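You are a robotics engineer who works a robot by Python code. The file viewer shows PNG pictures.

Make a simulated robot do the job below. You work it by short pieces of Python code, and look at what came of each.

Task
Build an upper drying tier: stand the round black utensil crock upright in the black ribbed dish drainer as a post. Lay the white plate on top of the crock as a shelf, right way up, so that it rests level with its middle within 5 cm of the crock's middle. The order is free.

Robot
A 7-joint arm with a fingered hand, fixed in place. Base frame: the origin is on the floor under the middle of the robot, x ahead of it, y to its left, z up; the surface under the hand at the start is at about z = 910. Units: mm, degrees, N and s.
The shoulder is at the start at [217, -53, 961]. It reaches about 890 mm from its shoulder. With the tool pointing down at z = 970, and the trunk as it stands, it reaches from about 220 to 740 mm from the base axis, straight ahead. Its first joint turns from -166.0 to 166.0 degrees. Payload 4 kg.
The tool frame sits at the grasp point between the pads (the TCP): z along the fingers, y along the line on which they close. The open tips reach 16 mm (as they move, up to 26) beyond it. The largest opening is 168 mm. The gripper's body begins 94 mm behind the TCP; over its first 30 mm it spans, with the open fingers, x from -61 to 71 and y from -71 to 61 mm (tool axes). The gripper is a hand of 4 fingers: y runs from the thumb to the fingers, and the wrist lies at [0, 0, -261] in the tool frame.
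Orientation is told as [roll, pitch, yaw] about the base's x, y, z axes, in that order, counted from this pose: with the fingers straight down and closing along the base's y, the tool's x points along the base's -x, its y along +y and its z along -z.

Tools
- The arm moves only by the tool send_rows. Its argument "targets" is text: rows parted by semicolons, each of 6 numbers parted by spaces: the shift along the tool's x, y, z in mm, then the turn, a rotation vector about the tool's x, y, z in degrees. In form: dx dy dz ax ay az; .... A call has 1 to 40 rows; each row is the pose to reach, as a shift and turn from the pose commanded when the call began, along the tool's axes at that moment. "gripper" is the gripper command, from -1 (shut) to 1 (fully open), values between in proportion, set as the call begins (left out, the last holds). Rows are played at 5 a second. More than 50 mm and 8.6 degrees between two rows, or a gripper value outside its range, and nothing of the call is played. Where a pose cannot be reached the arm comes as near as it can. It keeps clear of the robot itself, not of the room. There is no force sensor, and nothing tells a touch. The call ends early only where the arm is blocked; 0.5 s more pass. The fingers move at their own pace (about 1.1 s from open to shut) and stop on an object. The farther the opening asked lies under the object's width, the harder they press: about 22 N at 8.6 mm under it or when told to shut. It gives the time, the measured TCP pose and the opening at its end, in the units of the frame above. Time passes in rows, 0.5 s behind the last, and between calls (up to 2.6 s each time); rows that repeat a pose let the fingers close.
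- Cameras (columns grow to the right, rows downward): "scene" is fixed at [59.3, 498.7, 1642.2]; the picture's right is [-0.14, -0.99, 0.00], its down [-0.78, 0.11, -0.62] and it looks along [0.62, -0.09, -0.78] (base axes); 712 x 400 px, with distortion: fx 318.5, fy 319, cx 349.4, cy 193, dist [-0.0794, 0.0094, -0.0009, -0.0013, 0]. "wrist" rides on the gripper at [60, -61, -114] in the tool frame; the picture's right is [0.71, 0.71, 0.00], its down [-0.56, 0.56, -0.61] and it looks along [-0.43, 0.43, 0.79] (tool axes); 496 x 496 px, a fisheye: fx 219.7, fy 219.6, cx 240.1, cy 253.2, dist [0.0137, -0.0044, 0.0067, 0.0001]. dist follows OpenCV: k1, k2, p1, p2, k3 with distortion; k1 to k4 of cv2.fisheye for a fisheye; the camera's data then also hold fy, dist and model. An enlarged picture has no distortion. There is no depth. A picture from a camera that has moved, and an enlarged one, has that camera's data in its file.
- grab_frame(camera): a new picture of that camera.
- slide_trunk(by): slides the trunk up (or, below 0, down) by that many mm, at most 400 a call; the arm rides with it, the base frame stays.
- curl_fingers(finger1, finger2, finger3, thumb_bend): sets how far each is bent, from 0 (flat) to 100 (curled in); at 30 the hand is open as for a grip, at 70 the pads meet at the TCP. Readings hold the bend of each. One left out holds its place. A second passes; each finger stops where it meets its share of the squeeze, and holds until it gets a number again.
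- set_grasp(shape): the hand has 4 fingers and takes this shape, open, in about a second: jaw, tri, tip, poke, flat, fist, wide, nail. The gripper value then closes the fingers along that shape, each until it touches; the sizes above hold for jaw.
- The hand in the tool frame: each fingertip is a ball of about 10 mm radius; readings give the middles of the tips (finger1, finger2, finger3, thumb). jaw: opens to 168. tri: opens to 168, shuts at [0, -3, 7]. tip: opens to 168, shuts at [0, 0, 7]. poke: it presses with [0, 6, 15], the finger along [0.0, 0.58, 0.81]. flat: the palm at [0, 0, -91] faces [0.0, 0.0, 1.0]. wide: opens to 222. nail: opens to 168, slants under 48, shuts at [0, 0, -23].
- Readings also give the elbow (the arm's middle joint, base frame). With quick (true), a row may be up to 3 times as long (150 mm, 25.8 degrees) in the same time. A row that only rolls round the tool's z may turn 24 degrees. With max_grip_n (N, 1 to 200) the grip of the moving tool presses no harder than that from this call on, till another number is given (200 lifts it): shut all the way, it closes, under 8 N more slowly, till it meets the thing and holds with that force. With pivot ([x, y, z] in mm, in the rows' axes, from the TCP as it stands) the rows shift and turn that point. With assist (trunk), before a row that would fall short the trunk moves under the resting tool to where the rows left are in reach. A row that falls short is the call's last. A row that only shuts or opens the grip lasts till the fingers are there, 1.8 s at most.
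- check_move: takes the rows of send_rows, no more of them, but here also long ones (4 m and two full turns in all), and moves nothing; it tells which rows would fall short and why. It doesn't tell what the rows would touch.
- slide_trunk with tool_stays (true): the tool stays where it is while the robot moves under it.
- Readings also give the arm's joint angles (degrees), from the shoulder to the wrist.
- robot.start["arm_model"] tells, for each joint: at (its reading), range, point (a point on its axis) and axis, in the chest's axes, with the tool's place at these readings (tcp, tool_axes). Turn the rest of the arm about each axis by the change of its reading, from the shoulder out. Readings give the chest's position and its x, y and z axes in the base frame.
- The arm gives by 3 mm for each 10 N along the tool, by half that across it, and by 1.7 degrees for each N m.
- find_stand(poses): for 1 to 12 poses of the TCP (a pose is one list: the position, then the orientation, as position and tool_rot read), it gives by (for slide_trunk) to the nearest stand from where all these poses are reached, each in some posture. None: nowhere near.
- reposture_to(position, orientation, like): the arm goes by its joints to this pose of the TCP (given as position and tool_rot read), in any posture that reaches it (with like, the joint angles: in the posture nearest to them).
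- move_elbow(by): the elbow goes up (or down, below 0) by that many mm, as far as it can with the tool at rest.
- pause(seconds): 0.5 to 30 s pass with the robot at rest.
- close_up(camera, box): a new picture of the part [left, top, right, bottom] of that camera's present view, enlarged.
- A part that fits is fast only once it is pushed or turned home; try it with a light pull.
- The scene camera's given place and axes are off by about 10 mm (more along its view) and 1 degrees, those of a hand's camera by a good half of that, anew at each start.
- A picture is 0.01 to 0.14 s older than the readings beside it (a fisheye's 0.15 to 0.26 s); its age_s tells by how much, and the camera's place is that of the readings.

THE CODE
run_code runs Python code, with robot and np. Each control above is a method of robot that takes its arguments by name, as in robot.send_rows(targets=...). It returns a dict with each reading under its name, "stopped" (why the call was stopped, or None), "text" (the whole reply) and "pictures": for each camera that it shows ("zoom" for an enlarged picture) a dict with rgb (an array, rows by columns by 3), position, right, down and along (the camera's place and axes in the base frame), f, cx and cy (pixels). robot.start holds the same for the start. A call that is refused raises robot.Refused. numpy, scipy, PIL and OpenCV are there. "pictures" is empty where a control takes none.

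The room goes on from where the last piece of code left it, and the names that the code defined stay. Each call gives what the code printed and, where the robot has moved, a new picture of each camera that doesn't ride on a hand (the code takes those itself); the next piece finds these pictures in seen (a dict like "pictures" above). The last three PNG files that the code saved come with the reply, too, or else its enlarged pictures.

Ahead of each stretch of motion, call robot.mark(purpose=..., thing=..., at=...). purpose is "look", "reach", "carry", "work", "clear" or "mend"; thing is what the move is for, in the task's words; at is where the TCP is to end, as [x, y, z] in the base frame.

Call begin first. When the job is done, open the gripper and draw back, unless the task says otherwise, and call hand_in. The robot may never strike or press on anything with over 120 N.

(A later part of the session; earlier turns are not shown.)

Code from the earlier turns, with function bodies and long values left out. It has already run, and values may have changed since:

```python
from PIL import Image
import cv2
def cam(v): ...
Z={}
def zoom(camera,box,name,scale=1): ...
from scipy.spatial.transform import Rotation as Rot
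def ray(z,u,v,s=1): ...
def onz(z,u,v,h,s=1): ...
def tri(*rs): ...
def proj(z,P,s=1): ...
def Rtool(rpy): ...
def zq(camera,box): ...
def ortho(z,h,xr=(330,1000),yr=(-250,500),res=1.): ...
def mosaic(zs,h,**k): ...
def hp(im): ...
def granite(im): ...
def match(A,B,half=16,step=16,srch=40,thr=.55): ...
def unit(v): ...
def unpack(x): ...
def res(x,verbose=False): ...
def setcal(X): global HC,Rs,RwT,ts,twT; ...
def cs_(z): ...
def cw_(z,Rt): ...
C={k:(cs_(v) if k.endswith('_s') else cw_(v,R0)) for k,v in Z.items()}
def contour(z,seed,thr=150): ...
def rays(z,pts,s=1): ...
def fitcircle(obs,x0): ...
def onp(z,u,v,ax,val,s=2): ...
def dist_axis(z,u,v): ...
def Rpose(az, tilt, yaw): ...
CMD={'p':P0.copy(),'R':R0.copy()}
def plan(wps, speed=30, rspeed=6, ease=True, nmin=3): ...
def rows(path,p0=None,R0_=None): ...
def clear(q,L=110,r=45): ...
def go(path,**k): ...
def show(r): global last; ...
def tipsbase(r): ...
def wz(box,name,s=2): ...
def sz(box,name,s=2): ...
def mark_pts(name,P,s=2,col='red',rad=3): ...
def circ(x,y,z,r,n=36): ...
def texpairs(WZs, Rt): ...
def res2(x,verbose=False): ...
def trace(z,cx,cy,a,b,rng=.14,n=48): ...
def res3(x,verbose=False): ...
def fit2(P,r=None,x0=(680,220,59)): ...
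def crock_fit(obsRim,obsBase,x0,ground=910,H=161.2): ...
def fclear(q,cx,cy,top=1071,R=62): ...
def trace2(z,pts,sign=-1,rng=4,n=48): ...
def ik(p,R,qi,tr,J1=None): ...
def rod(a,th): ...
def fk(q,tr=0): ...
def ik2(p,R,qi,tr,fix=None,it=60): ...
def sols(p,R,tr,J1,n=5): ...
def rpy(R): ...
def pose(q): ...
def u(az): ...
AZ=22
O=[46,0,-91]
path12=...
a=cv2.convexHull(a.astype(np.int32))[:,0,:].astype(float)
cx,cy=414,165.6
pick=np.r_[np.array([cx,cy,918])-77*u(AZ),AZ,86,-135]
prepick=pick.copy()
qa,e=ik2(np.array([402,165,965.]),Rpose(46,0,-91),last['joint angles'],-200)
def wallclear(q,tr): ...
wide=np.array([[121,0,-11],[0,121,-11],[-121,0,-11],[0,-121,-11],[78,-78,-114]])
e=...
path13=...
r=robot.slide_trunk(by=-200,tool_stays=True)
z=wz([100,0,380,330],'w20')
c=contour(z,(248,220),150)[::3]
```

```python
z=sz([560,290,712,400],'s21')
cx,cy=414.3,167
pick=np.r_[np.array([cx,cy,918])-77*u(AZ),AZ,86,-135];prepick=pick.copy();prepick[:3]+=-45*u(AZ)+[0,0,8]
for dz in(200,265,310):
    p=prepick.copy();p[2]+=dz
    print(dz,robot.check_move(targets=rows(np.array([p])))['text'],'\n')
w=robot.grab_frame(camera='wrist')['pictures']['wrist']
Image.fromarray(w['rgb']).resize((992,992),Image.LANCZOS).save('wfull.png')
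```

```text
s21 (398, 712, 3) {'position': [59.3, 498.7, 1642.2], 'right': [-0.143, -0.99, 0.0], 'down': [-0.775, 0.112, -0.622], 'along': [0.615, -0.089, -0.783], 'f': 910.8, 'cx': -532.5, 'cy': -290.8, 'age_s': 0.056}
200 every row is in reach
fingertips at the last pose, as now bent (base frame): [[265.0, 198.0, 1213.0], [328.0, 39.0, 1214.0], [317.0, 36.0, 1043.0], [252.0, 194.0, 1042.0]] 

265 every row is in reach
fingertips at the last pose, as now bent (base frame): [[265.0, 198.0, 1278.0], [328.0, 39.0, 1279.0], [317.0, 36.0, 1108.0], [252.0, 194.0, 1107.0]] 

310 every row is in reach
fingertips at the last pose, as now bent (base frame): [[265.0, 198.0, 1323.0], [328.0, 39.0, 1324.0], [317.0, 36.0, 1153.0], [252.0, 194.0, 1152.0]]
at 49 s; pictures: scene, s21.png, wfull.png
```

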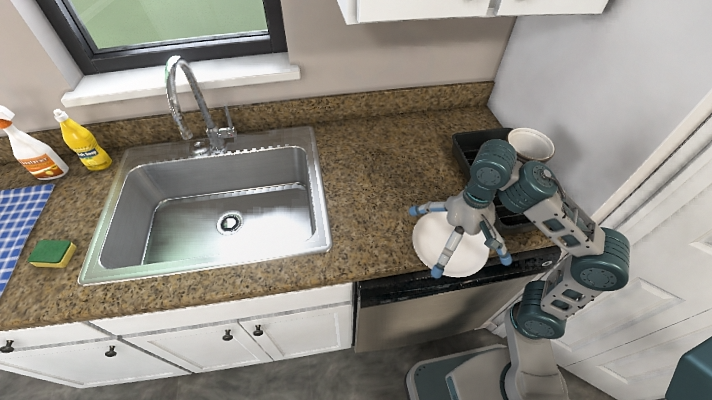

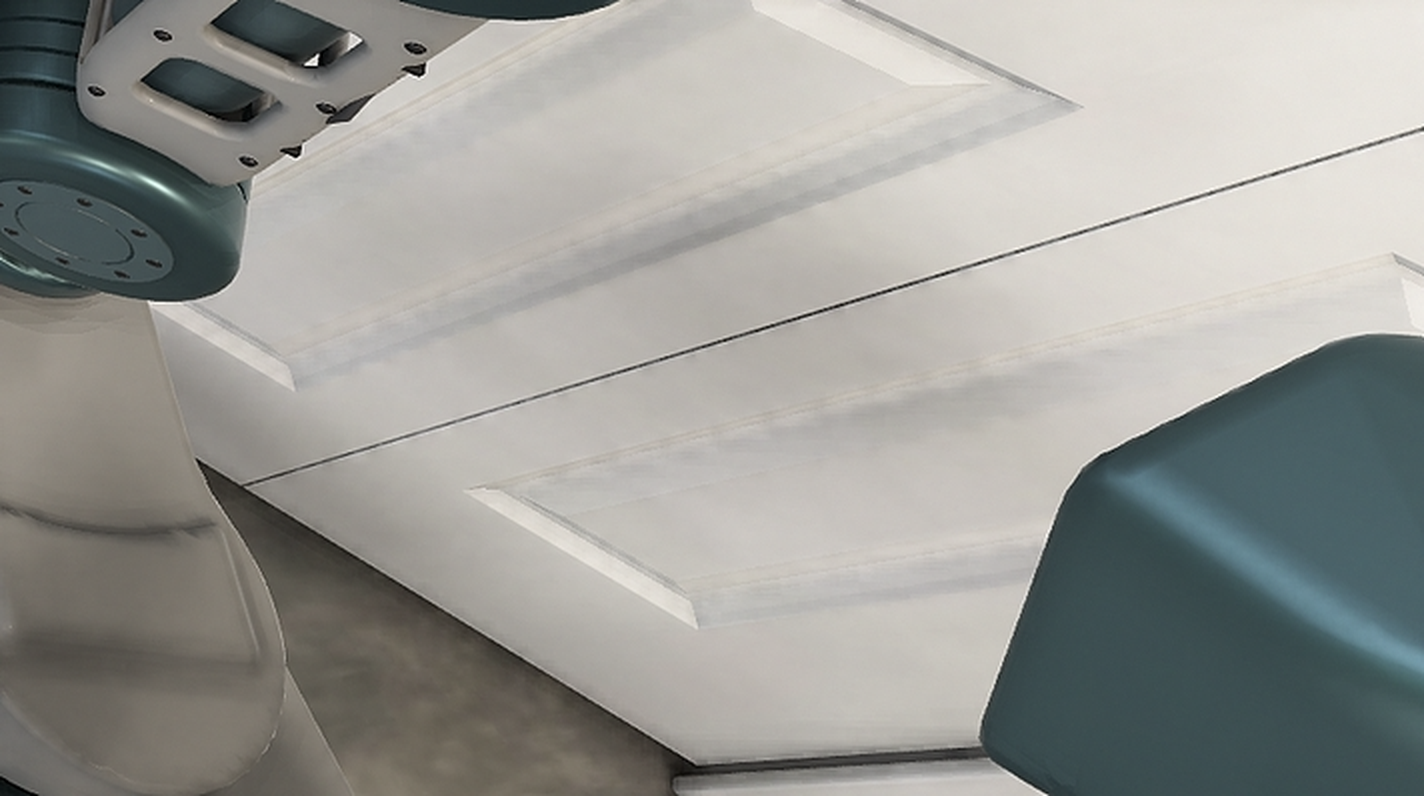

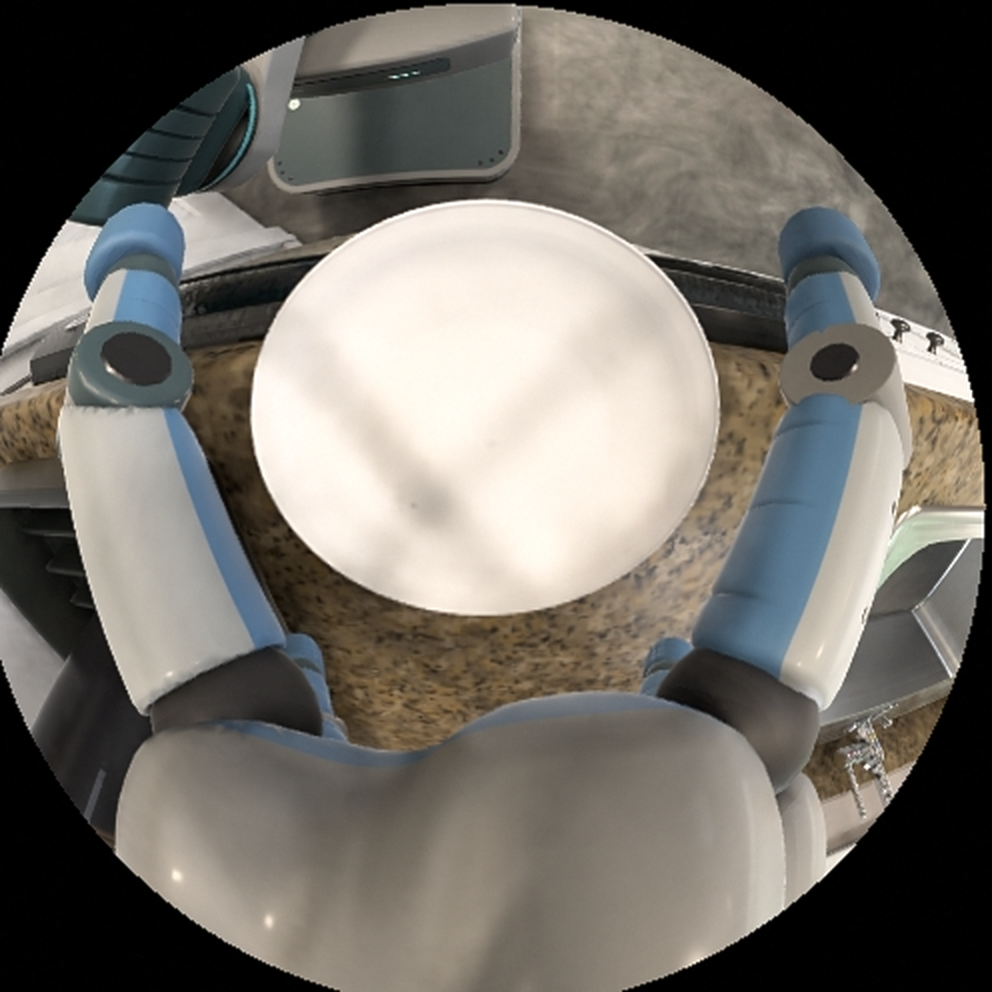

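```python
for uv in[(1100,465),(985,740),(1360,336),(1424,680)]:
    print(uv,[onp(C['s21'],*uv,1,y) for y in(0,60,120,180)])
for dz in(350,390,430,470):
    p=prepick.copy();p[2]+=dz
    print(dz,robot.check_move(targets=rows(np.array([p])))['text'][:330],'\n')
for x,zz in((250,1190),(200,1250),(150,1250),(260,1300),(200,1190)):
    p=np.array([x,0,zz,0,90,-135.])
    print(x,zz,robot.check_move(targets=rows(np.array([[330,60,zz,10,86,-135],p])))['text'][:330],'\n')
```

```text
(1100, 465) [array([  40.8,   -0. , 1172.3]), array([  42.5,   60. , 1229. ]), array([  44.2,  120. , 1285.6]), array([  45.8,  180. , 1342.3])]
(985, 740) [array([  -6.7,    0. , 1095.7]), array([   0.7,   60. , 1161.6]), array([   8.1,  120. , 1227.5]), array([  15.5,  180. , 1293.4])]
(1360, 336) [array([  53.1,   -0. , 1240.8]), array([  53.3,   60. , 1289.2]), array([  53.5,  120. , 1337.6]), array([  53.7,  180. , 1386. ])]
(1424, 680) [array([  -2.1,    0. , 1200.3]), array([   4.8,   60. , 1253.6]), array([  11.6,  120. , 1306.9]), array([  18.5,  180. , 1360.2])]
350 every row is in reach
fingertips at the last pose, as now bent (base frame): [[265.0, 198.0, 1363.0], [328.0, 39.0, 1364.0], [317.0, 36.0, 1193.0], [252.0, 194.0, 1192.0]] 

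390 every row is in reach
fingertips at the last pose, as now bent (base frame): [[265.0, 198.0, 1403.0], [328.0, 39.0, 1404.0], [317.0, 36.0, 1233.0], [252.0, 194.0, 1232.0]] 

430 every row is in reach
fingertips at the last pose, as now bent (base frame): [[265.0, 198.0, 1443.0], [328.0, 39.0, 1444.0], [317.0, 36.0, 1273.0], [252.0, 194.0, 1272.0]] 

470 would fall short: row 1 (row 1: joint 6 at its end (1 is at the shoulder); short by 135.0 mm and 31.0 degrees; the last pose is in reach with the trunk moved by 100.0 mm; with assist the robot looks for a place from which the rows are in reach)
fingertips at the last pose, as now bent (base frame): [[265.0, 198.0, 1483.0], [328. 

250 1190 every row is in reach
fingertips at the last pose, as now bent (base frame): [[239.0, 84.0, 1276.0], [238.0, -87.0, 1278.0], [239.0, -85.0, 1106.0], [238.0, 86.0, 1105.0]] 

200 1250 every row is in reach
fingertips at the last pose, as now bent (base frame): [[189.0, 84.0, 1336.0], [188.0, -87.0, 1338.0], [189.0, -85.0, 1166.0], [188.0, 86.0, 1165.0]] 

150 1250 every row is in reach
fingertips at the last pose, as now bent (base frame): [[139.0, 84.0, 1336.0], [138.0, -87.0, 1338.0], [139.0, -85.0, 1166.0], [138.0, 86.0, 1165.0]] 

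260 1300 every row is in reach
fingertips at the last pose, as now bent (base frame): [[249.0, 84.0, 1386.0], [248.0, -87.0, 1388.0], [249.0, -85.0, 1216.0], [248.0, 86.0, 1215.0]] 

200 1190 every row is in reach
fingertips at the last pose, as now bent (base frame): [[189.0, 84.0, 1276.0], [188.0, -87.0, 1278.0], [189.0, -85.0, 1106.0], [188.0, 86.0, 1105.0]]
at 49 s; pictures: scene
```

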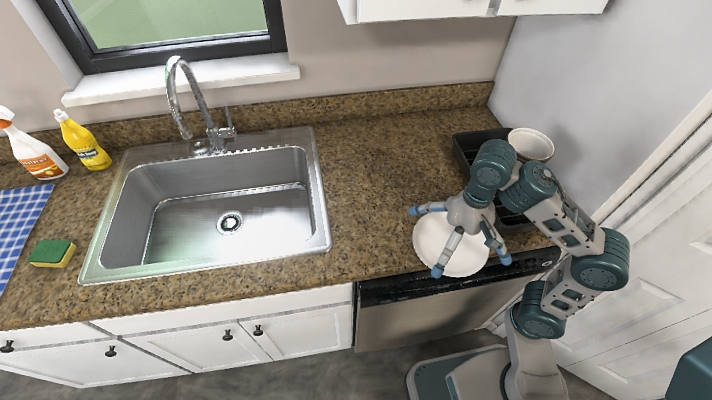

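```python
def chk(*ps):
    t=robot.check_move(targets=rows(np.array(ps,float)))['text'].split('\nfingertips')[0];print(ps[-1],t[:420],'\n')
chk([300,200,900,46,0,-91],[100,150,700,90,0,-135],[60,0,620,90,0,-135])
chk([330,60,1250,10,86,-135],[150,0,1250,0,90,-135],[30,0,1250,0,90,-135])
chk([300,200,1000,60,0,-105],[200,250,1200,120,70,-135],[60,80,1260,180,80,-135],[0,0,1260,200,80,-135])
chk([300,200,1000,60,0,-105],[200,250,1100,120,60,-135],[0,100,1050,180,60,-135],[-100,0,1000,200,60,-135])
for nm,p in(('in head',[20,0,1270,180,80,-135]),('in mast',[-100,0,1000,180,60,-135]),('in trunk',[0,0,600,180,0,-135])):
    print(nm,robot.find_stand(poses=[pose(np.array(p,float))])['text'])
```

```text
[60, 0, 620, 90, 0, -135] would fall short: row 2, 3 (row 2: the arm would meet the robot's body; short by 72.0 mm and 0.0 degrees; no clear posture reaches the last pose from here; with assist the robot looks for a place from which the rows are in reach) 

[30, 0, 1250, 0, 90, -135] would fall short: row 3 (row 3: the arm would meet the robot's body; short by 97.0 mm and 0.0 degrees; no clear posture reaches the last pose from here; it does with the tool turned by [0.0, 0.0, 30.0] degrees about the base axes; with assist the robot looks for a place from which the rows are in reach) 

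[0, 0, 1260, 200, 80, -135] would fall short: row 1, 2, 3, 4 (row 1: joint 6 at its end (1 is at the shoulder); short by 4.0 mm and 0.0 degrees; another posture of the arm reaches the last pose; with assist the robot looks for a place from which the rows are in reach) 

[-100, 0, 1000, 200, 60, -135] would fall short: row 1, 2, 3, 4 (row 1: joint 6 at its end (1 is at the shoulder); short by 4.0 mm and 0.0 degrees; the last pose is in reach with the trunk moved by -150.0 mm; with assist the robot looks for a place from which the rows are in reach) 

in head by: 100.0
in mast by: None
in trunk by: None
at 49 s; pictures: scene
```

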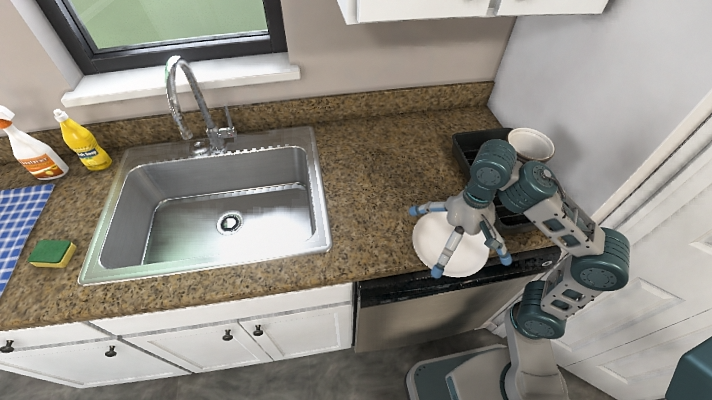

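```python
def chk2(*ps):
    t=robot.check_move(targets=rows(np.array(ps,float)))['text'].split('\nfingertips')[0];print(np.array(ps[-1]),t[:230])
for y,zz in((0,1180),(60,1230),(120,1290),(180,1340),(240,1390)):
    chk2([400,180,1060,46,30,-91],[330,180,zz,20,86,-135],[290,y,zz,0,90,-135])
print()
for zz in(1100,1180,1260,1340,1420,1500):
    print(zz,[robot.find_stand(poses=[pose(np.array([x,0,zz,az,tl,-135.]))])['text'] for x,az,tl in((0,180,120),(0,90,100),(0,0,170))])
```

```text
[ 290    0 1180    0   90 -135] every row is in reach
[ 290   60 1230    0   90 -135] every row is in reach
[ 290  120 1290    0   90 -135] would fall short: row 3 (row 3: the arm would meet the robot's body; short by 35.0 mm and 11.0 degrees; the last pose is in reach with the trunk moved by 50.0 mm; with assist the robot looks for a place from which the rows are in 
[ 290  180 1340    0   90 -135] would fall short: row 3 (row 3: the arm would meet the robot's body; short by 38.0 mm and 21.0 degrees; the last pose is in reach with the trunk moved by 100.0 mm; with assist the robot looks for a place from which the rows are in
[ 290  240 1390    0   90 -135] would fall short: row 2, 3 (row 2: the arm is stretched; short by 66.0 mm and 16.0 degrees; no clear posture reaches the last pose from here; it does with the tool turned by [0.0, -21.0, 21.0] degrees about the base axes; with ass

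1100 ['by: -100.0', 'by: -100.0', 'by: None']
1180 ['by: -100.0', 'by: 0.0', 'by: None']
1260 ['by: 0.0', 'by: 0.0', 'by: None']
1340 ['by: 0.0', 'by: 100.0', 'by: -200.0']
1420 ['by: 100.0', 'by: 200.0', 'by: -100.0']
1500 ['by: 100.0', 'by: 200.0', 'by: None']
at 49 s; pictures: scene
```

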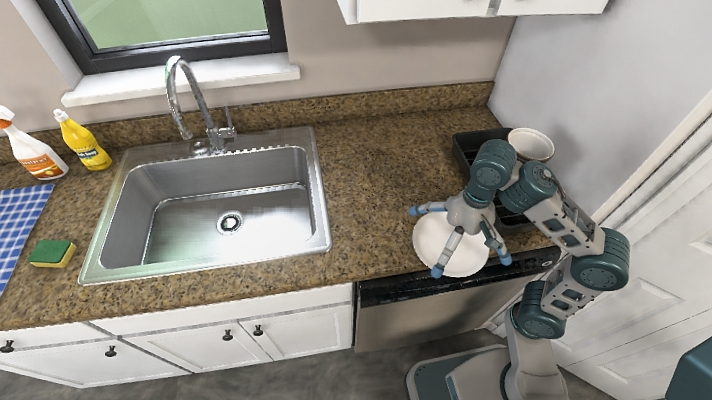

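```python
qa=np.array(last['joint angles'])
qb,e=ik2(prepick[:3],Rpose(*prepick[3:]),[-3,3,-72,105,-40,50,80],-465,0);print(qb,e)
wc=np.array([wallclear(qa+(qb-qa)*s,-200) for s in np.linspace(0,1,17)]);print(wc.min(0))
assert wc.min()>25
tgt=prepick.copy();tgt[2]+=265
P=pose(tgt)
try:
    r=robot.reposture_to(position=P[:3],orientation=P[3:],like=[float(v) for v in qb])
    CMD.update(p=tgt[:3].copy(),R=Rpose(*tgt[3:]),q=tgt.copy());show(r);print(r['text'])
except robot.Refused as ex: print('refused',ex)
```

```text
[ -3.   -6.  -74.5  99.1 -33.3  65.9  75. ] 0.00011699587509236607
[ 59.9  31.1 102.7 134.8]
refused it found no way there; nothing moved
at 49 s; pictures: scene
```

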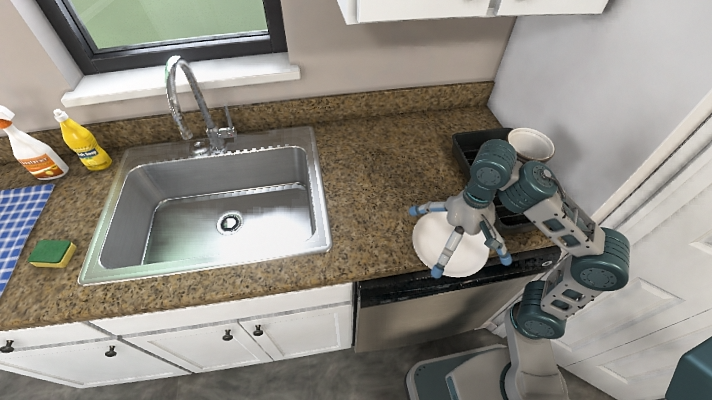

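```python
print(P, 'door foot',onp(C['s21'],697,764,2,0),onp(C['s21'],245,487,2,0))
C['arm_s']=cs_(Z['arm_s'])
def rowsPR(PR):
    out=[]
    for p,R in PR: out.append(np.r_[CMD['R'].T@(p-CMD['p']),Rot.from_matrix(CMD['R'].T@R).as_rotvec(degrees=True)])
    return '; '.join(' '.join('%.2f'%v for v in r) for r in out)
def jointpath(qa,qb,tr,n,pe,Re):
    t=np.arange(1,n+1)/n;t=.4*t+.6*(t*t*(3-2*t));PR=[]
    p0,R0_,_,_=fk(qa,tr);p1,R1,_,_=fk(qb,tr)
    for s in t:
        p,R,_,_=fk(qa+(qb-qa)*s,tr)
        p=p+(1-s)*(CMD['p']-p0)+s*(pe-p1)
        c=(1-s)*Rot.from_matrix(CMD['R']@R0_.T).as_rotvec()+s*Rot.from_matrix(Re@R1.T).as_rotvec()
        PR.append((p,Rot.from_rotvec(c).as_matrix()@R))
    return PR
def sim(PR,q,tr,verbose=True):
    prev=(CMD['p'],CMD['R']);W_=[]
    for p,R in PR:
        for s in(.25,.5,.75,1):
            Rm=prev[1]@Rot.from_rotvec(s*Rot.from_matrix(prev[1].T@R).as_rotvec()).as_matrix()
            q,e=ik2(prev[0]+s*(p-prev[0]),Rm,q,tr)
        st_=(np.linalg.norm(p-prev[0]),Rot.from_matrix(prev[1].T@R).magnitude()*180/np.pi);prev=(p,R);W_.append(wallclear(q,tr))
        if verbose: print(p,np.array(st_),q,round(e,1),'elbow',fk(q,tr)[2][3],'wall',wallclear(q,tr)[:2])
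    return q,np.array(W_).min(0)
PR=jointpath(qa,qb,-200,21,tgt[:3],Rpose(*tgt[3:]))
sim(PR,qa,-200)
print(robot.check_move(targets=rowsPR(PR))['text'])
```

```text
[301.18356974285194, 121.29799560325874, 1191.0, 84.35230034984484, 44.86059980298058, -71.990287715226] door foot [-105.2 -778.6    0. ] [ 111.6 -563.4    0. ]
[405.4 162.9 970.5] [6.8 2.8] [ 15.8 -64.2  -5.7  76.9  -0.8 106.7   5.9] 0.0 elbow [ 226.5  -38.  1104.8] wall [58.5 78.5]
[409.5 160.1 977.9] [8.9 3.6] [ 16.4 -63.8  -7.2  76.9  -2.  105.5   8.6] 0.0 elbow [ 221.5  -44.8 1105. ] wall [56.7 71.5]
[413.9 156.5 987. ] [10.8  4.4] [ 16.9 -63.2  -9.1  77.2  -3.6 103.9  11.9] 0.0 elbow [ 214.9  -52.9 1104.9] wall [54.9 63.2]
[418.3 152.3 997.8] [12.4  5.1] [ 17.4 -62.3 -11.5  77.7  -5.8 102.   16.1] 0.0 elbow [ 206.6  -61.8 1104.4] wall [53.4 54. ]
[ 422.1  147.4 1010.2] [13.8  5.7] [ 17.6 -60.8 -14.4  78.4  -8.8  99.8  21. ] 0.1 elbow [ 196.4  -70.9 1103.2] wall [52.8 44.7]
[ 424.9  142.1 1023.9] [15.   6.2] [ 17.1 -58.2 -17.8  79.6 -12.4  97.5  26.4] 0.1 elbow [ 184.2  -79.3 1101. ] wall [53.7 36.1]
[ 426.3  136.4 1038.6] [15.9  6.5] [ 16.  -54.5 -21.8  81.  -16.1  95.1  31.9] 0.1 elbow [ 169.6  -85.7 1097.1] wall [56.9 29.6]
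[ 426.   130.5 1054.3] [16.7  6.8] [ 14.3 -49.7 -26.3  82.7 -19.4  92.6  36.8] 0.1 elbow [ 152.9  -89.6 1091.4] wall [62.  25.9]
[ 423.6  124.8 1070.4] [17.3  6.9] [ 12.3 -44.7 -30.9  84.4 -21.7  90.1  40.8] 0.1 elbow [ 134.7  -91.2 1083.7] wall [68.  24.7]
[ 419.1  119.4 1086.6] [17.7  6.9] [ 10.4 -39.8 -35.7  86.1 -23.1  87.5  44.2] 0.1 elbow [ 115.8  -90.8 1074.2] wall [74.3 25.6]
[ 412.3  114.6 1102.6] [18.   6.8] [  8.5 -35.3 -40.4  87.8 -24.   84.9  47.3] 0.1 elbow [  97.   -88.9 1063.2] wall [80.5 28.3]
[ 403.5  110.8 1117.9] [18.1  6.6] [  6.7 -31.  -45.1  89.4 -24.5  82.4  50.1] 0.1 elbow [  78.9  -85.5 1050.8] wall [86.8 32.6]
[ 392.9  108.1 1132.1] [18.   6.3] [  4.8 -27.  -49.7  91.  -24.8  80.   52.9] 0.1 elbow [  62.   -80.7 1037.3] wall [93.1 38.2]
[ 380.8  106.6 1145.1] [17.8  6. ] [  3.  -23.2 -54.1  92.5 -25.   77.8  55.6] 0.1 elbow [  46.5  -74.7 1023.2] wall [99.5 45.1]
[ 367.8  106.4 1156.5] [17.3  5.5] [  1.1 -19.5 -58.2  93.9 -25.3  75.7  58.2] 0.1 elbow [  32.6  -67.7 1008.8] wall [105.9  52.9]
[ 354.5  107.4 1166.2] [16.6  5. ] [ -0.7 -16.1 -62.1  95.2 -25.6  73.8  60.7] 0.1 elbow [ 20.5 -60.2 994.7] wall [112.3  61.3]
[ 341.3  109.5 1174.2] [15.5  4.5] [ -2.5 -12.9 -65.6  96.5 -26.   72.   63.1] 0.0 elbow [ 10.2 -52.4 981.2] wall [118.3  69.9]
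[ 328.9  112.2 1180.5] [14.2  3.9] [ -4.1 -10.1 -68.7  97.6 -26.4  70.4  65.3] 0.0 elbow [  1.5 -44.8 968.8] wall [123.9  78.3]
[ 317.8  115.4 1185.3] [12.5  3.2] [ -5.5  -7.6 -71.4  98.5 -26.9  69.   67.2] 0.0 elbow [ -5.5 -37.7 957.8] wall [128.9  86. ]
[ 308.4  118.6 1188.7] [10.5  2.6] [ -6.7  -5.5 -73.6  99.3 -27.3  67.9  68.8] 0.0 elbow [-10.8 -31.6 948.6] wall [133.   92.7]
[ 301.2  121.3 1191. ] [8.  1.9] [ -7.6  -3.9 -75.3  99.9 -27.7  67.   70. ] 0.0 elbow [-14.7 -26.8 941.6] wall [136.1  97.9]
every row is in reach
fingertips at the last pose, as now bent (base frame): [[265.0, 198.0, 1278.0], [328.0, 39.0, 1279.0], [317.0, 36.0, 1108.0], [252.0, 194.0, 1107.0]]
at 49 s; pictures: scene
```

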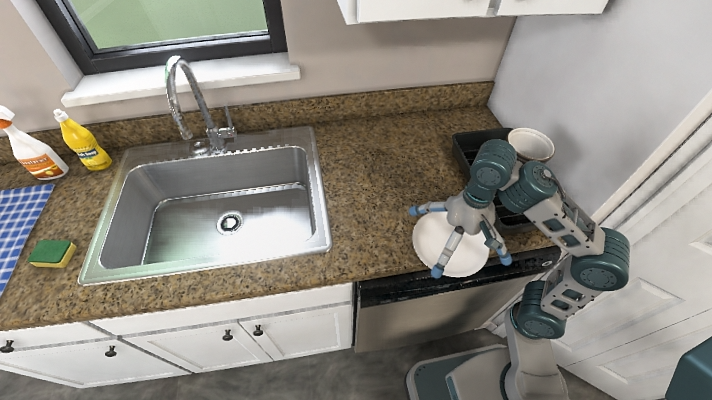

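```python
r=robot.send_rows(targets=rowsPR(PR),gripper=-0.58)
CMD.update(p=tgt[:3].copy(),R=Rpose(*tgt[3:]),q=tgt.copy());show(r);print(tipsbase(r))
w=robot.grab_frame(camera='wrist')['pictures']['wrist']
Image.fromarray(w['rgb']).resize((992,992),Image.LANCZOS).save('wfull.png')
```

```text
stopped None pos [301.7, 121.3, 1192.2] cmd [ 301.2  121.3 1191. ] rot err [-0.  -0.2 -0.1]
{'clock': 53.5, 'finger_gap': 44.9, 'bend': [59.0, 59.0, 59.0, 59.0], 'fingertips': [[32.4, -0.1, 6.6], [-0.5, 32.7, 7.1], [-33.3, -0.2, 7.1], [-1.2, -32.8, 7.4]], 'joint angles': [-8.9, -3.4, -75.7, 100.6, -25.8, 67.0, 68.3], 'elbow': [-18.0, -25.6, 941.9], 'trunk travel left (down, up)': [-325.0, 265.0]}
[[ 300.6  145.7 1214.5]
 [ 318.4  102.8 1214.5]
 [ 315.6  101.6 1168.1]
 [ 298.7  144.2 1167.7]]
at 54 s; pictures: scene, wfull.png
```

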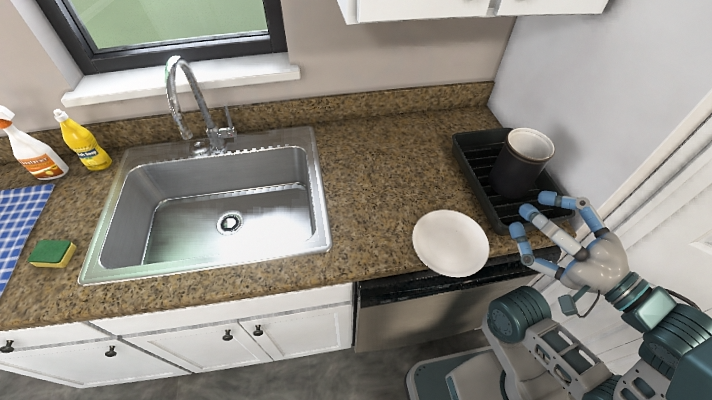

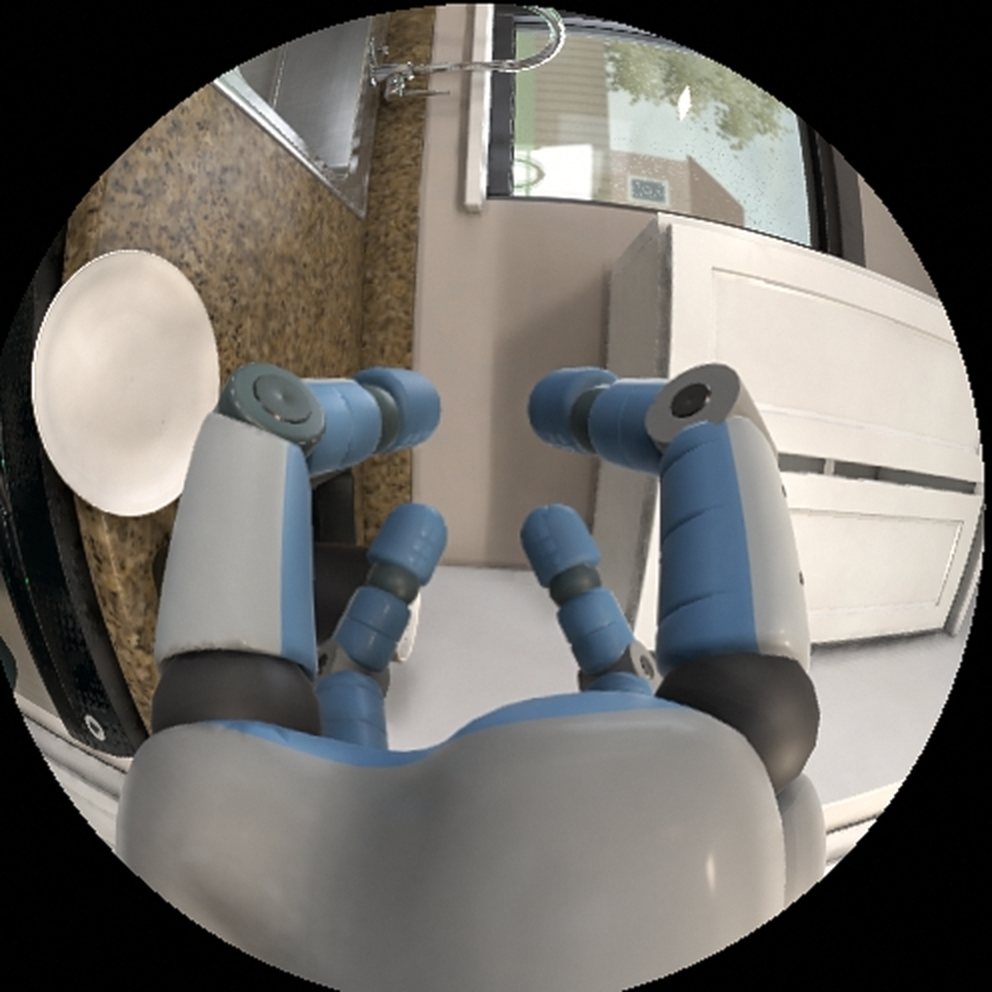

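```python
r=robot.slide_trunk(by=-265)
CMD['p'][2]-=265;CMD['q'][2]-=265;show(r);print(tipsbase(r))
def wzr(box,name,s=2):
    z=wz(box,name,s);Image.open(name+'.png').rotate(90,expand=True).save(name+'.png');return z
z=wz([140,90,350,330],'w22');mark_pts('w22',circ(414.3,167,929.5,99));mark_pts('w22',circ(414.3,167,910,50),col='lime')
Image.open('w22.png').rotate(90,expand=True).save('w22.png')
z=sz([400,195,540,320],'s22');mark_pts('s22',circ(414.3,167,929.5,99));mark_pts('s22',tipsbase(r),col='lime')
```

```text
stopped None pos [301.6, 121.7, 927.9] cmd [301.2 121.3 926. ] rot err [-0.1 -0.2  0. ]
{'clock': 57.2, 'finger_gap': 44.9, 'bend': [59.0, 59.0, 59.0, 59.0], 'fingertips': [[32.4, -0.1, 6.6], [-0.5, 32.7, 7.1], [-33.3, -0.2, 7.1], [-1.2, -32.8, 7.4]], 'joint angles': [-7.6, -4.1, -75.6, 100.6, -27.2, 66.6, 69.4], 'elbow': [-16.7, -26.9, 675.6], 'trunk travel left (down, up)': [-60.0, 530.0]}
[[300.5 146.1 950.2]
 [318.4 103.2 950.2]
 [315.5 102.  903.9]
 [298.6 144.5 903.4]]
w22 (496, 496, 3) {'position': [163.9, 157.1, 935.7], 'right': [0.06, 0.028, 0.998], 'down': [-0.271, -0.962, 0.043], 'along': [0.961, -0.273, -0.05], 'f': 350.7, 'cx': 235.0, 'cy': 356.1, 'age_s': 0.193}
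s22 (398, 712, 3) {'position': [59.3, 498.7, 1642.2], 'right': [-0.143, -0.99, 0.0], 'down': [-0.775, 0.112, -0.622], 'along': [0.615, -0.089, -0.783], 'f': 968.1, 'cx': -24.8, 'cy': -6.4, 'age_s': 0.032}
at 57 s; pictures: scene, w22.png, s22.png
```

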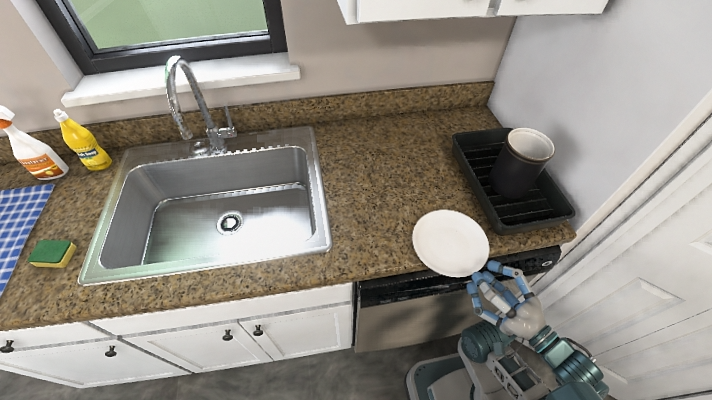

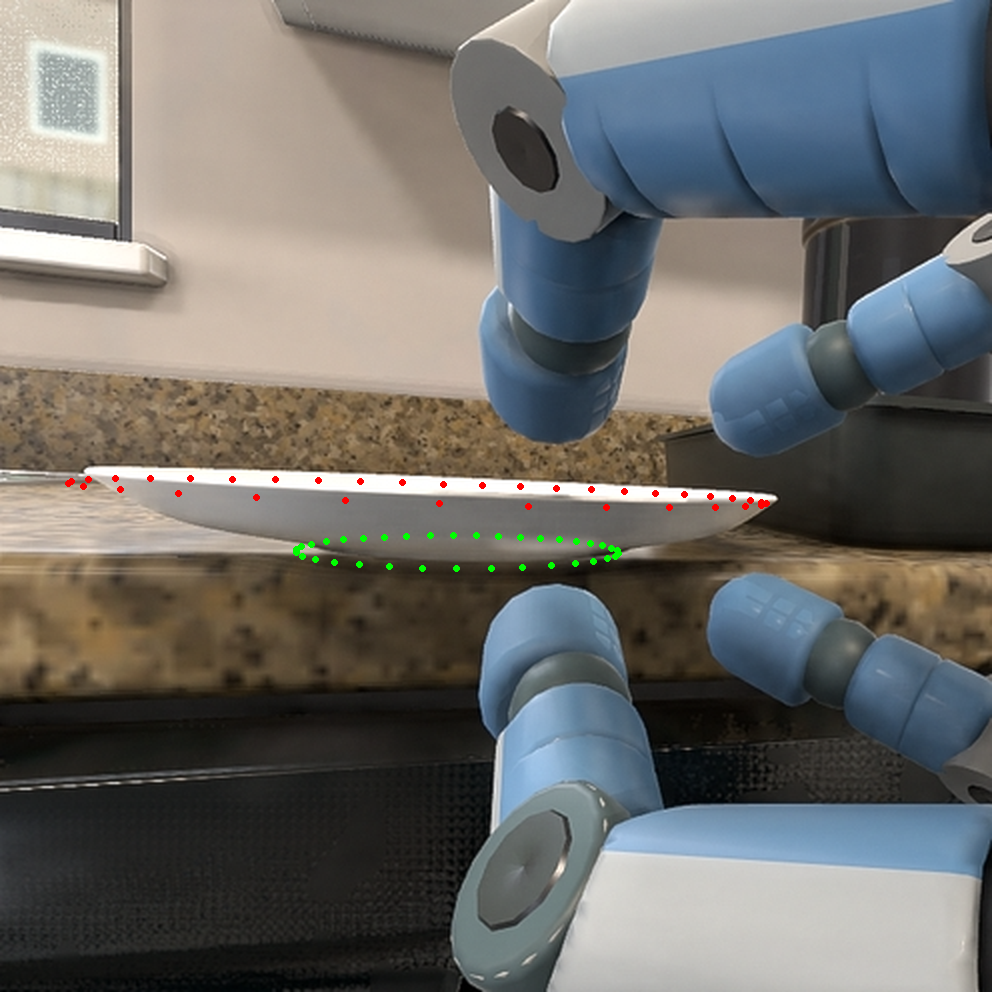

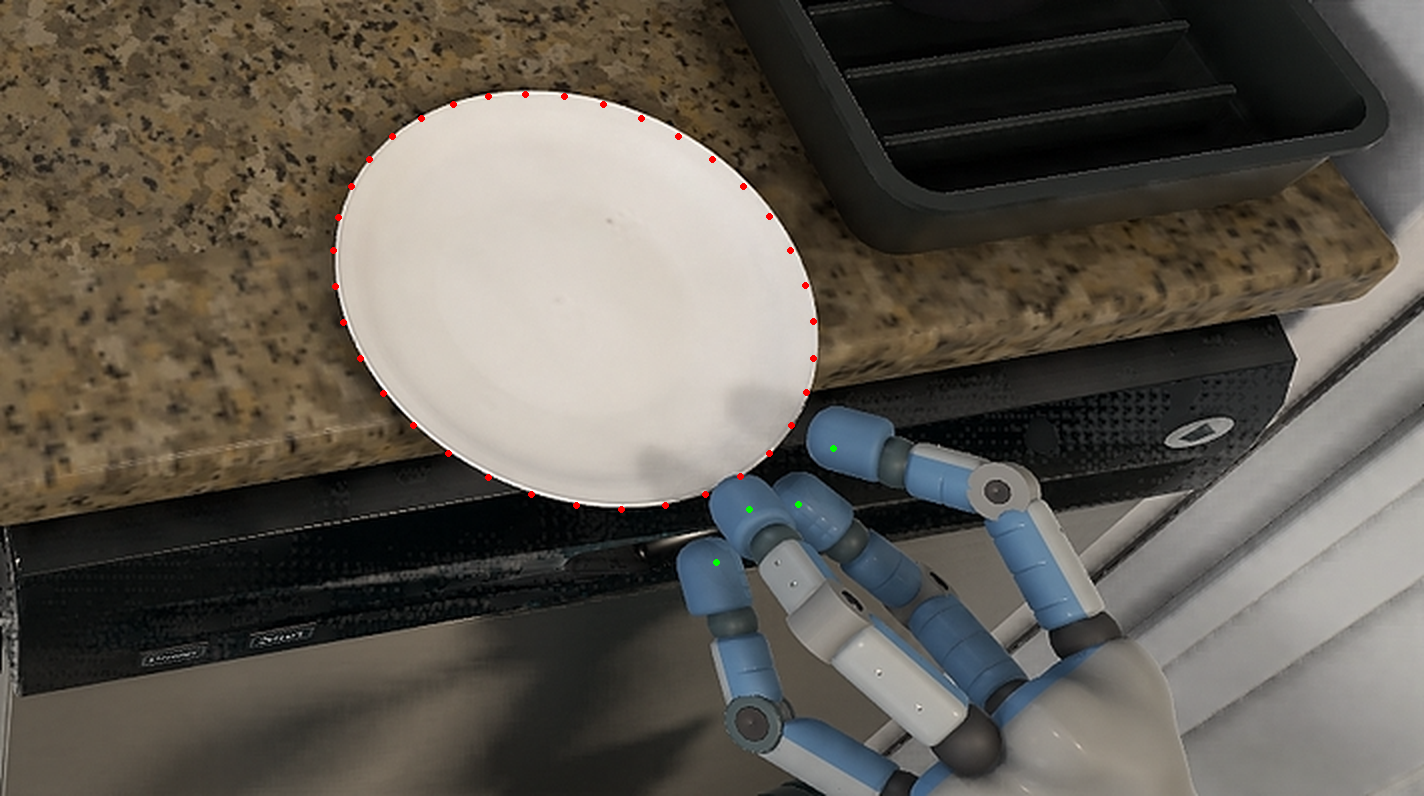

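```python
a=contour(C['s22'],(280,150),150);a=cv2.convexHull(a.astype(np.int32))[:,0,:].astype(float)
pc,_=fit2(np.array([onz(C['s22'],u_,v_,929.5) for u_,v_ in a]),x0=(415,165,99));print(pc)
z=C['w22']
def unrot(x,y,N=992): return N-1-y,x
def prof(z,pts,c):
    for x,y in pts:
        o,d=ray(z,*unrot(x,y),2);t=((c[:2]-o[:2])@d[:2])/(d[:2]@d[:2]);P=o+t*d
        print((x,y),'r %.1f z %.1f'%(np.hypot(*(P[:2]-c[:2])),P[2]))
prof(z,[(85,469),(120,494),(160,515),(200,528),(250,538),(305,545),(320,552),(620,548),(607,556),(660,544),(700,538),(740,522),(777,498)],pc)
z=wz([205,105,265,285],'w23');Image.open('w23.png').rotate(90,expand=True).save('w23.png')
```

```text
[415.7 165.5  99.5]
(85, 469) r 97.8 z 932.6
(120, 494) r 91.3 z 926.5
(160, 515) r 83.3 z 921.0
(200, 528) r 74.7 z 917.2
(250, 538) r 63.2 z 914.0
(305, 545) r 49.3 z 911.4
(320, 552) r 45.3 z 909.2
(620, 548) r 49.1 z 911.3
(607, 556) r 44.7 z 908.2
(660, 544) r 62.8 z 913.4
(700, 538) r 76.4 z 916.3
(740, 522) r 89.6 z 922.6
(777, 498) r 101.4 z 931.2
w23 (496, 496, 3) {'position': [163.9, 157.1, 935.7], 'right': [0.06, 0.028, 0.998], 'down': [-0.271, -0.962, 0.043], 'along': [0.961, -0.273, -0.05], 'f': 522.7, 'cx': 262.4, 'cy': 419.0, 'age_s': 0.193}
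at 57 s; pictures: w23.png
```

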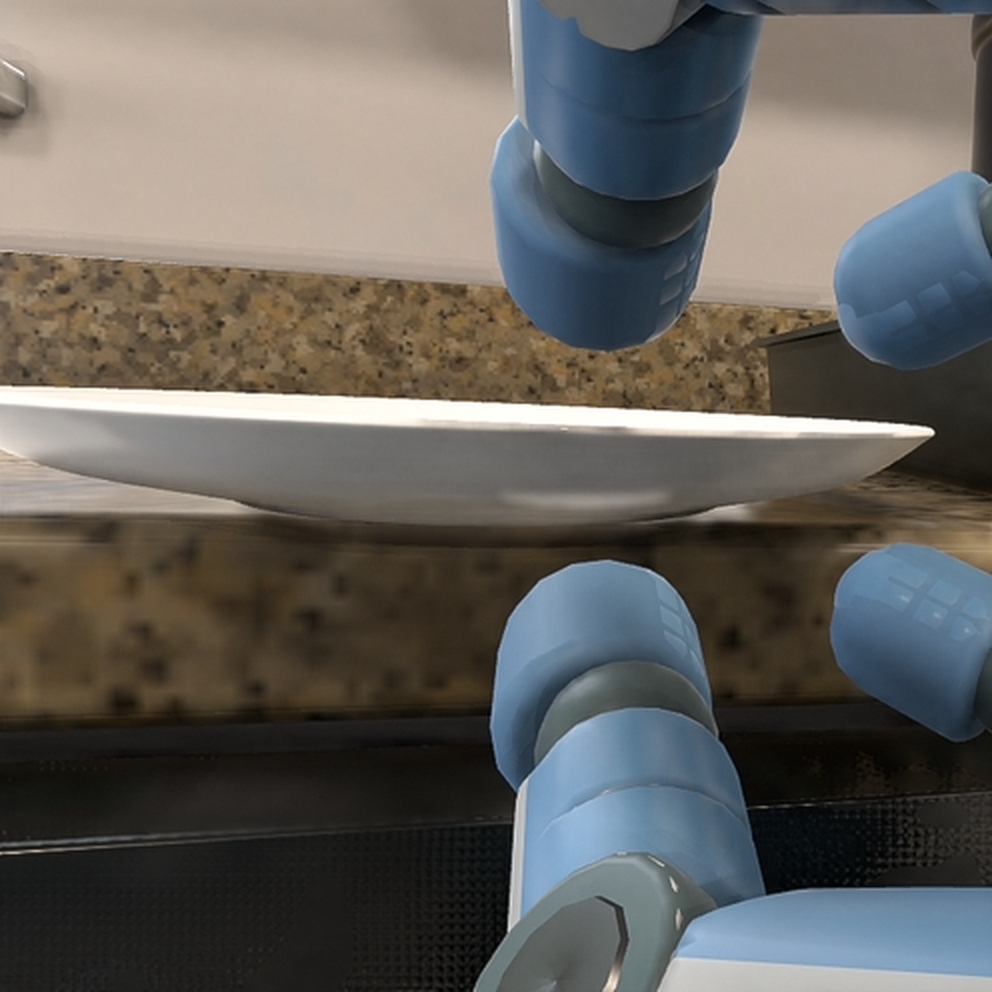

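```python
c0=np.array([415.3,165.8,0]);OR=[AZ,86,-135]
path14=np.array([list(c0-rad_*u(AZ)+[0,0,z_])+OR for rad_,z_ in((117,925.8),(108,925),(97,923.5),(87,921),(79.5,918.5),(75.5,917))])
print(robot.check_move(targets=rows(path14))['text'])
r=go(path14);tb=tipsbase(r);print(tb,np.hypot(tb[:,0]-c0[0],tb[:,1]-c0[1]))
z=wzr([140,70,350,330],'w24')
z=sz([400,195,540,320],'s24');mark_pts('s24',circ(415.7,165.5,929.5,99.5))
```

```text
every row is in reach
fingertips at the last pose, as now bent (base frame): [[345.0, 162.0, 941.0], [362.0, 119.0, 941.0], [359.0, 118.0, 894.0], [342.0, 161.0, 894.0]]
stopped None pos [346.0, 138.0, 918.4] cmd [345.3 137.5 917. ] rot err [-0.1 -0.2 -0.1]
{'clock': 58.6, 'finger_gap': 44.9, 'bend': [59.0, 59.0, 59.0, 59.0], 'fingertips': [[32.4, -0.1, 6.6], [-0.5, 32.7, 7.1], [-33.3, -0.2, 7.1], [-1.2, -32.8, 7.4]], 'joint angles': [-6.9, -0.5, -73.9, 108.0, -27.6, 56.9, 67.5], 'elbow': [-17.4, -12.1, 687.3], 'trunk travel left (down, up)': [-60.0, 530.0]}
[[344.9 162.4 940.7]
 [362.7 119.5 940.7]
 [359.9 118.3 894.4]
 [343.  160.8 893.9]] [70.5 70.1 73.  72.4]
w24 (496, 496, 3) {'position': [208.7, 173.5, 926.0], 'right': [0.063, 0.028, 0.998], 'down': [-0.271, -0.962, 0.044], 'along': [0.961, -0.273, -0.053], 'f': 306.0, 'cx': 235.6, 'cy': 374.0, 'age_s': 0.178}
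s24 (398, 712, 3) {'position': [59.3, 498.7, 1642.2], 'right': [-0.143, -0.99, 0.0], 'down': [-0.775, 0.112, -0.622], 'along': [0.615, -0.089, -0.783], 'f': 968.1, 'cx': -24.8, 'cy': -6.4, 'age_s': 0.051}
at 59 s; pictures: scene, w24.png, s24.png
```

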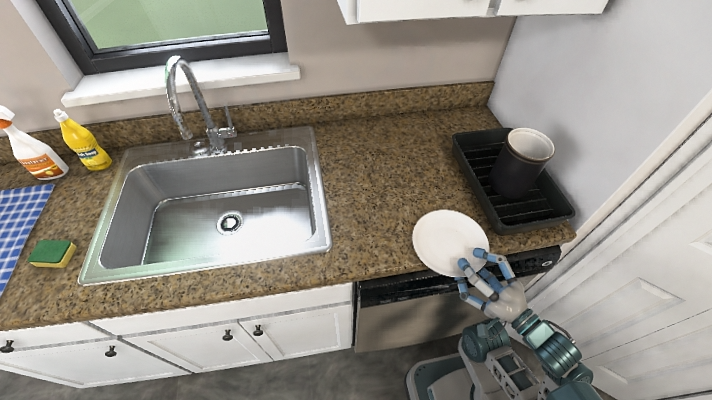

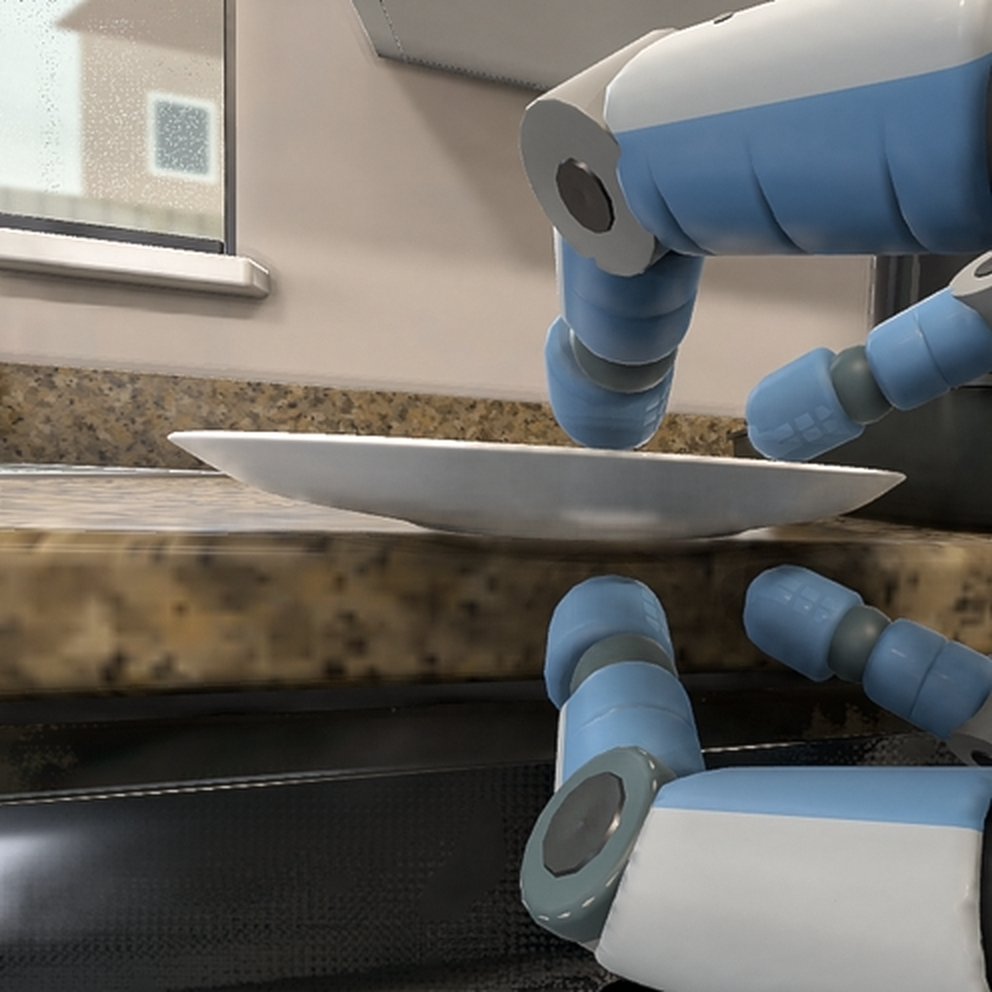

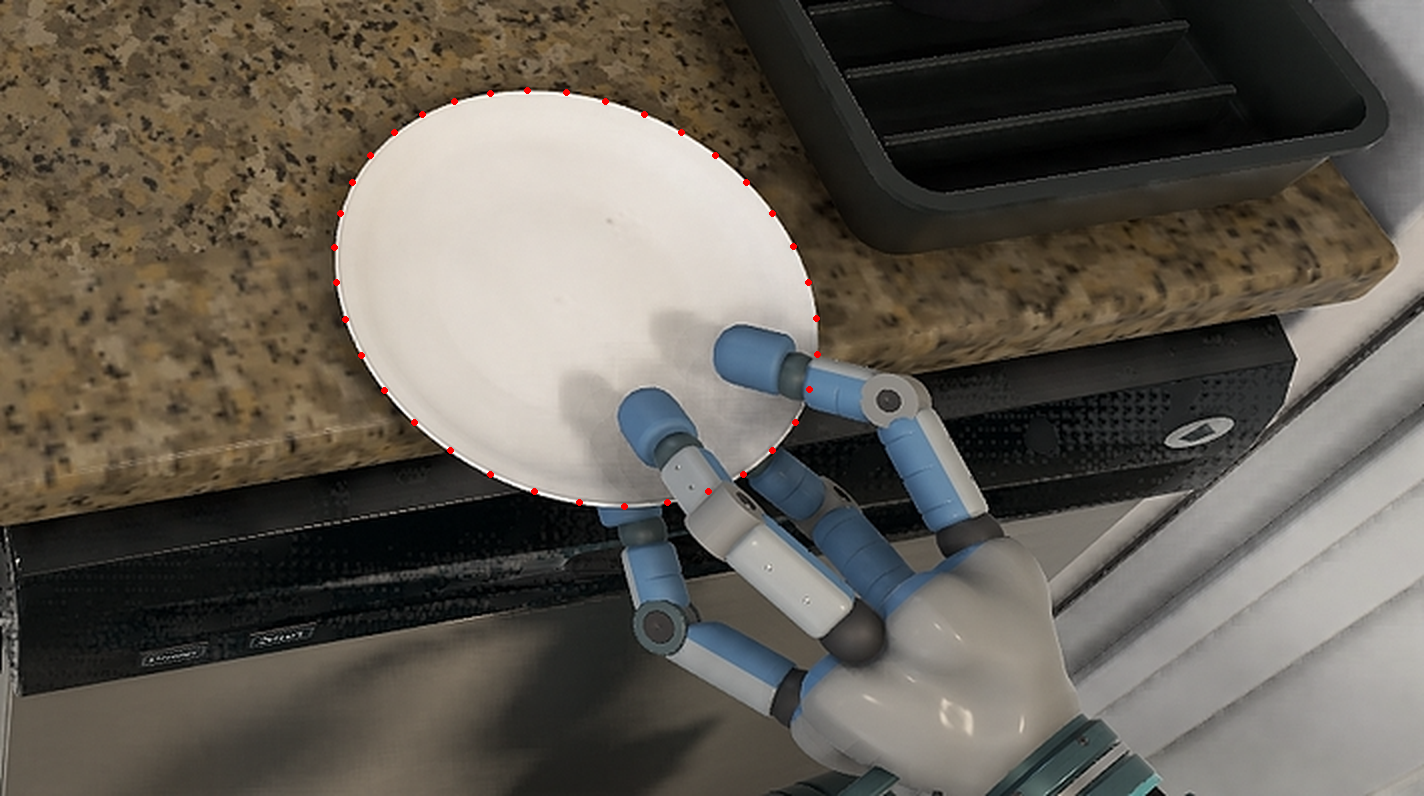

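```python
r=robot.send_rows(targets='0 0 0 0 0 0',gripper=-1);show(r);print(tipsbase(r))
z=wzr([140,70,350,330],'w25')
z=sz([400,195,540,320],'s25');mark_pts('s25',circ(415.7,165.5,929.5,99.5))
```

```text
stopped None pos [346.2, 136.9, 918.0] cmd [345.3 137.5 917. ] rot err [-0.2  0.4  0.2]
{'clock': 61.0, 'finger_gap': 6.6, 'bend': [70.0, 70.0, 69.0, 68.0], 'fingertips': [[11.0, -0.4, 6.4], [-0.3, 11.5, 6.2], [-11.7, -0.1, 5.4], [0.4, -12.7, 4.8]], 'joint angles': [-7.2, -0.5, -73.5, 107.4, -27.7, 57.6, 67.7], 'elbow': [-14.1, -14.1, 686.7], 'trunk travel left (down, up)': [-60.0, 530.0]}
[[349.6 147.  925. ]
 [355.6 131.7 925.4]
 [353.7 131.1 909.3]
 [346.5 147.  909. ]]
w25 (496, 496, 3) {'position': [207.8, 173.9, 926.7], 'right': [0.07, 0.03, 0.997], 'down': [-0.271, -0.961, 0.048], 'along': [0.96, -0.273, -0.059], 'f': 306.0, 'cx': 235.6, 'cy': 374.0, 'age_s': 0.175}
s25 (398, 712, 3) {'position': [59.3, 498.7, 1642.2], 'right': [-0.143, -0.99, 0.0], 'down': [-0.775, 0.112, -0.622], 'along': [0.615, -0.089, -0.783], 'f': 968.1, 'cx': -24.8, 'cy': -6.4, 'age_s': 0.048}
at 61 s; pictures: scene, w25.png, s25.png
```

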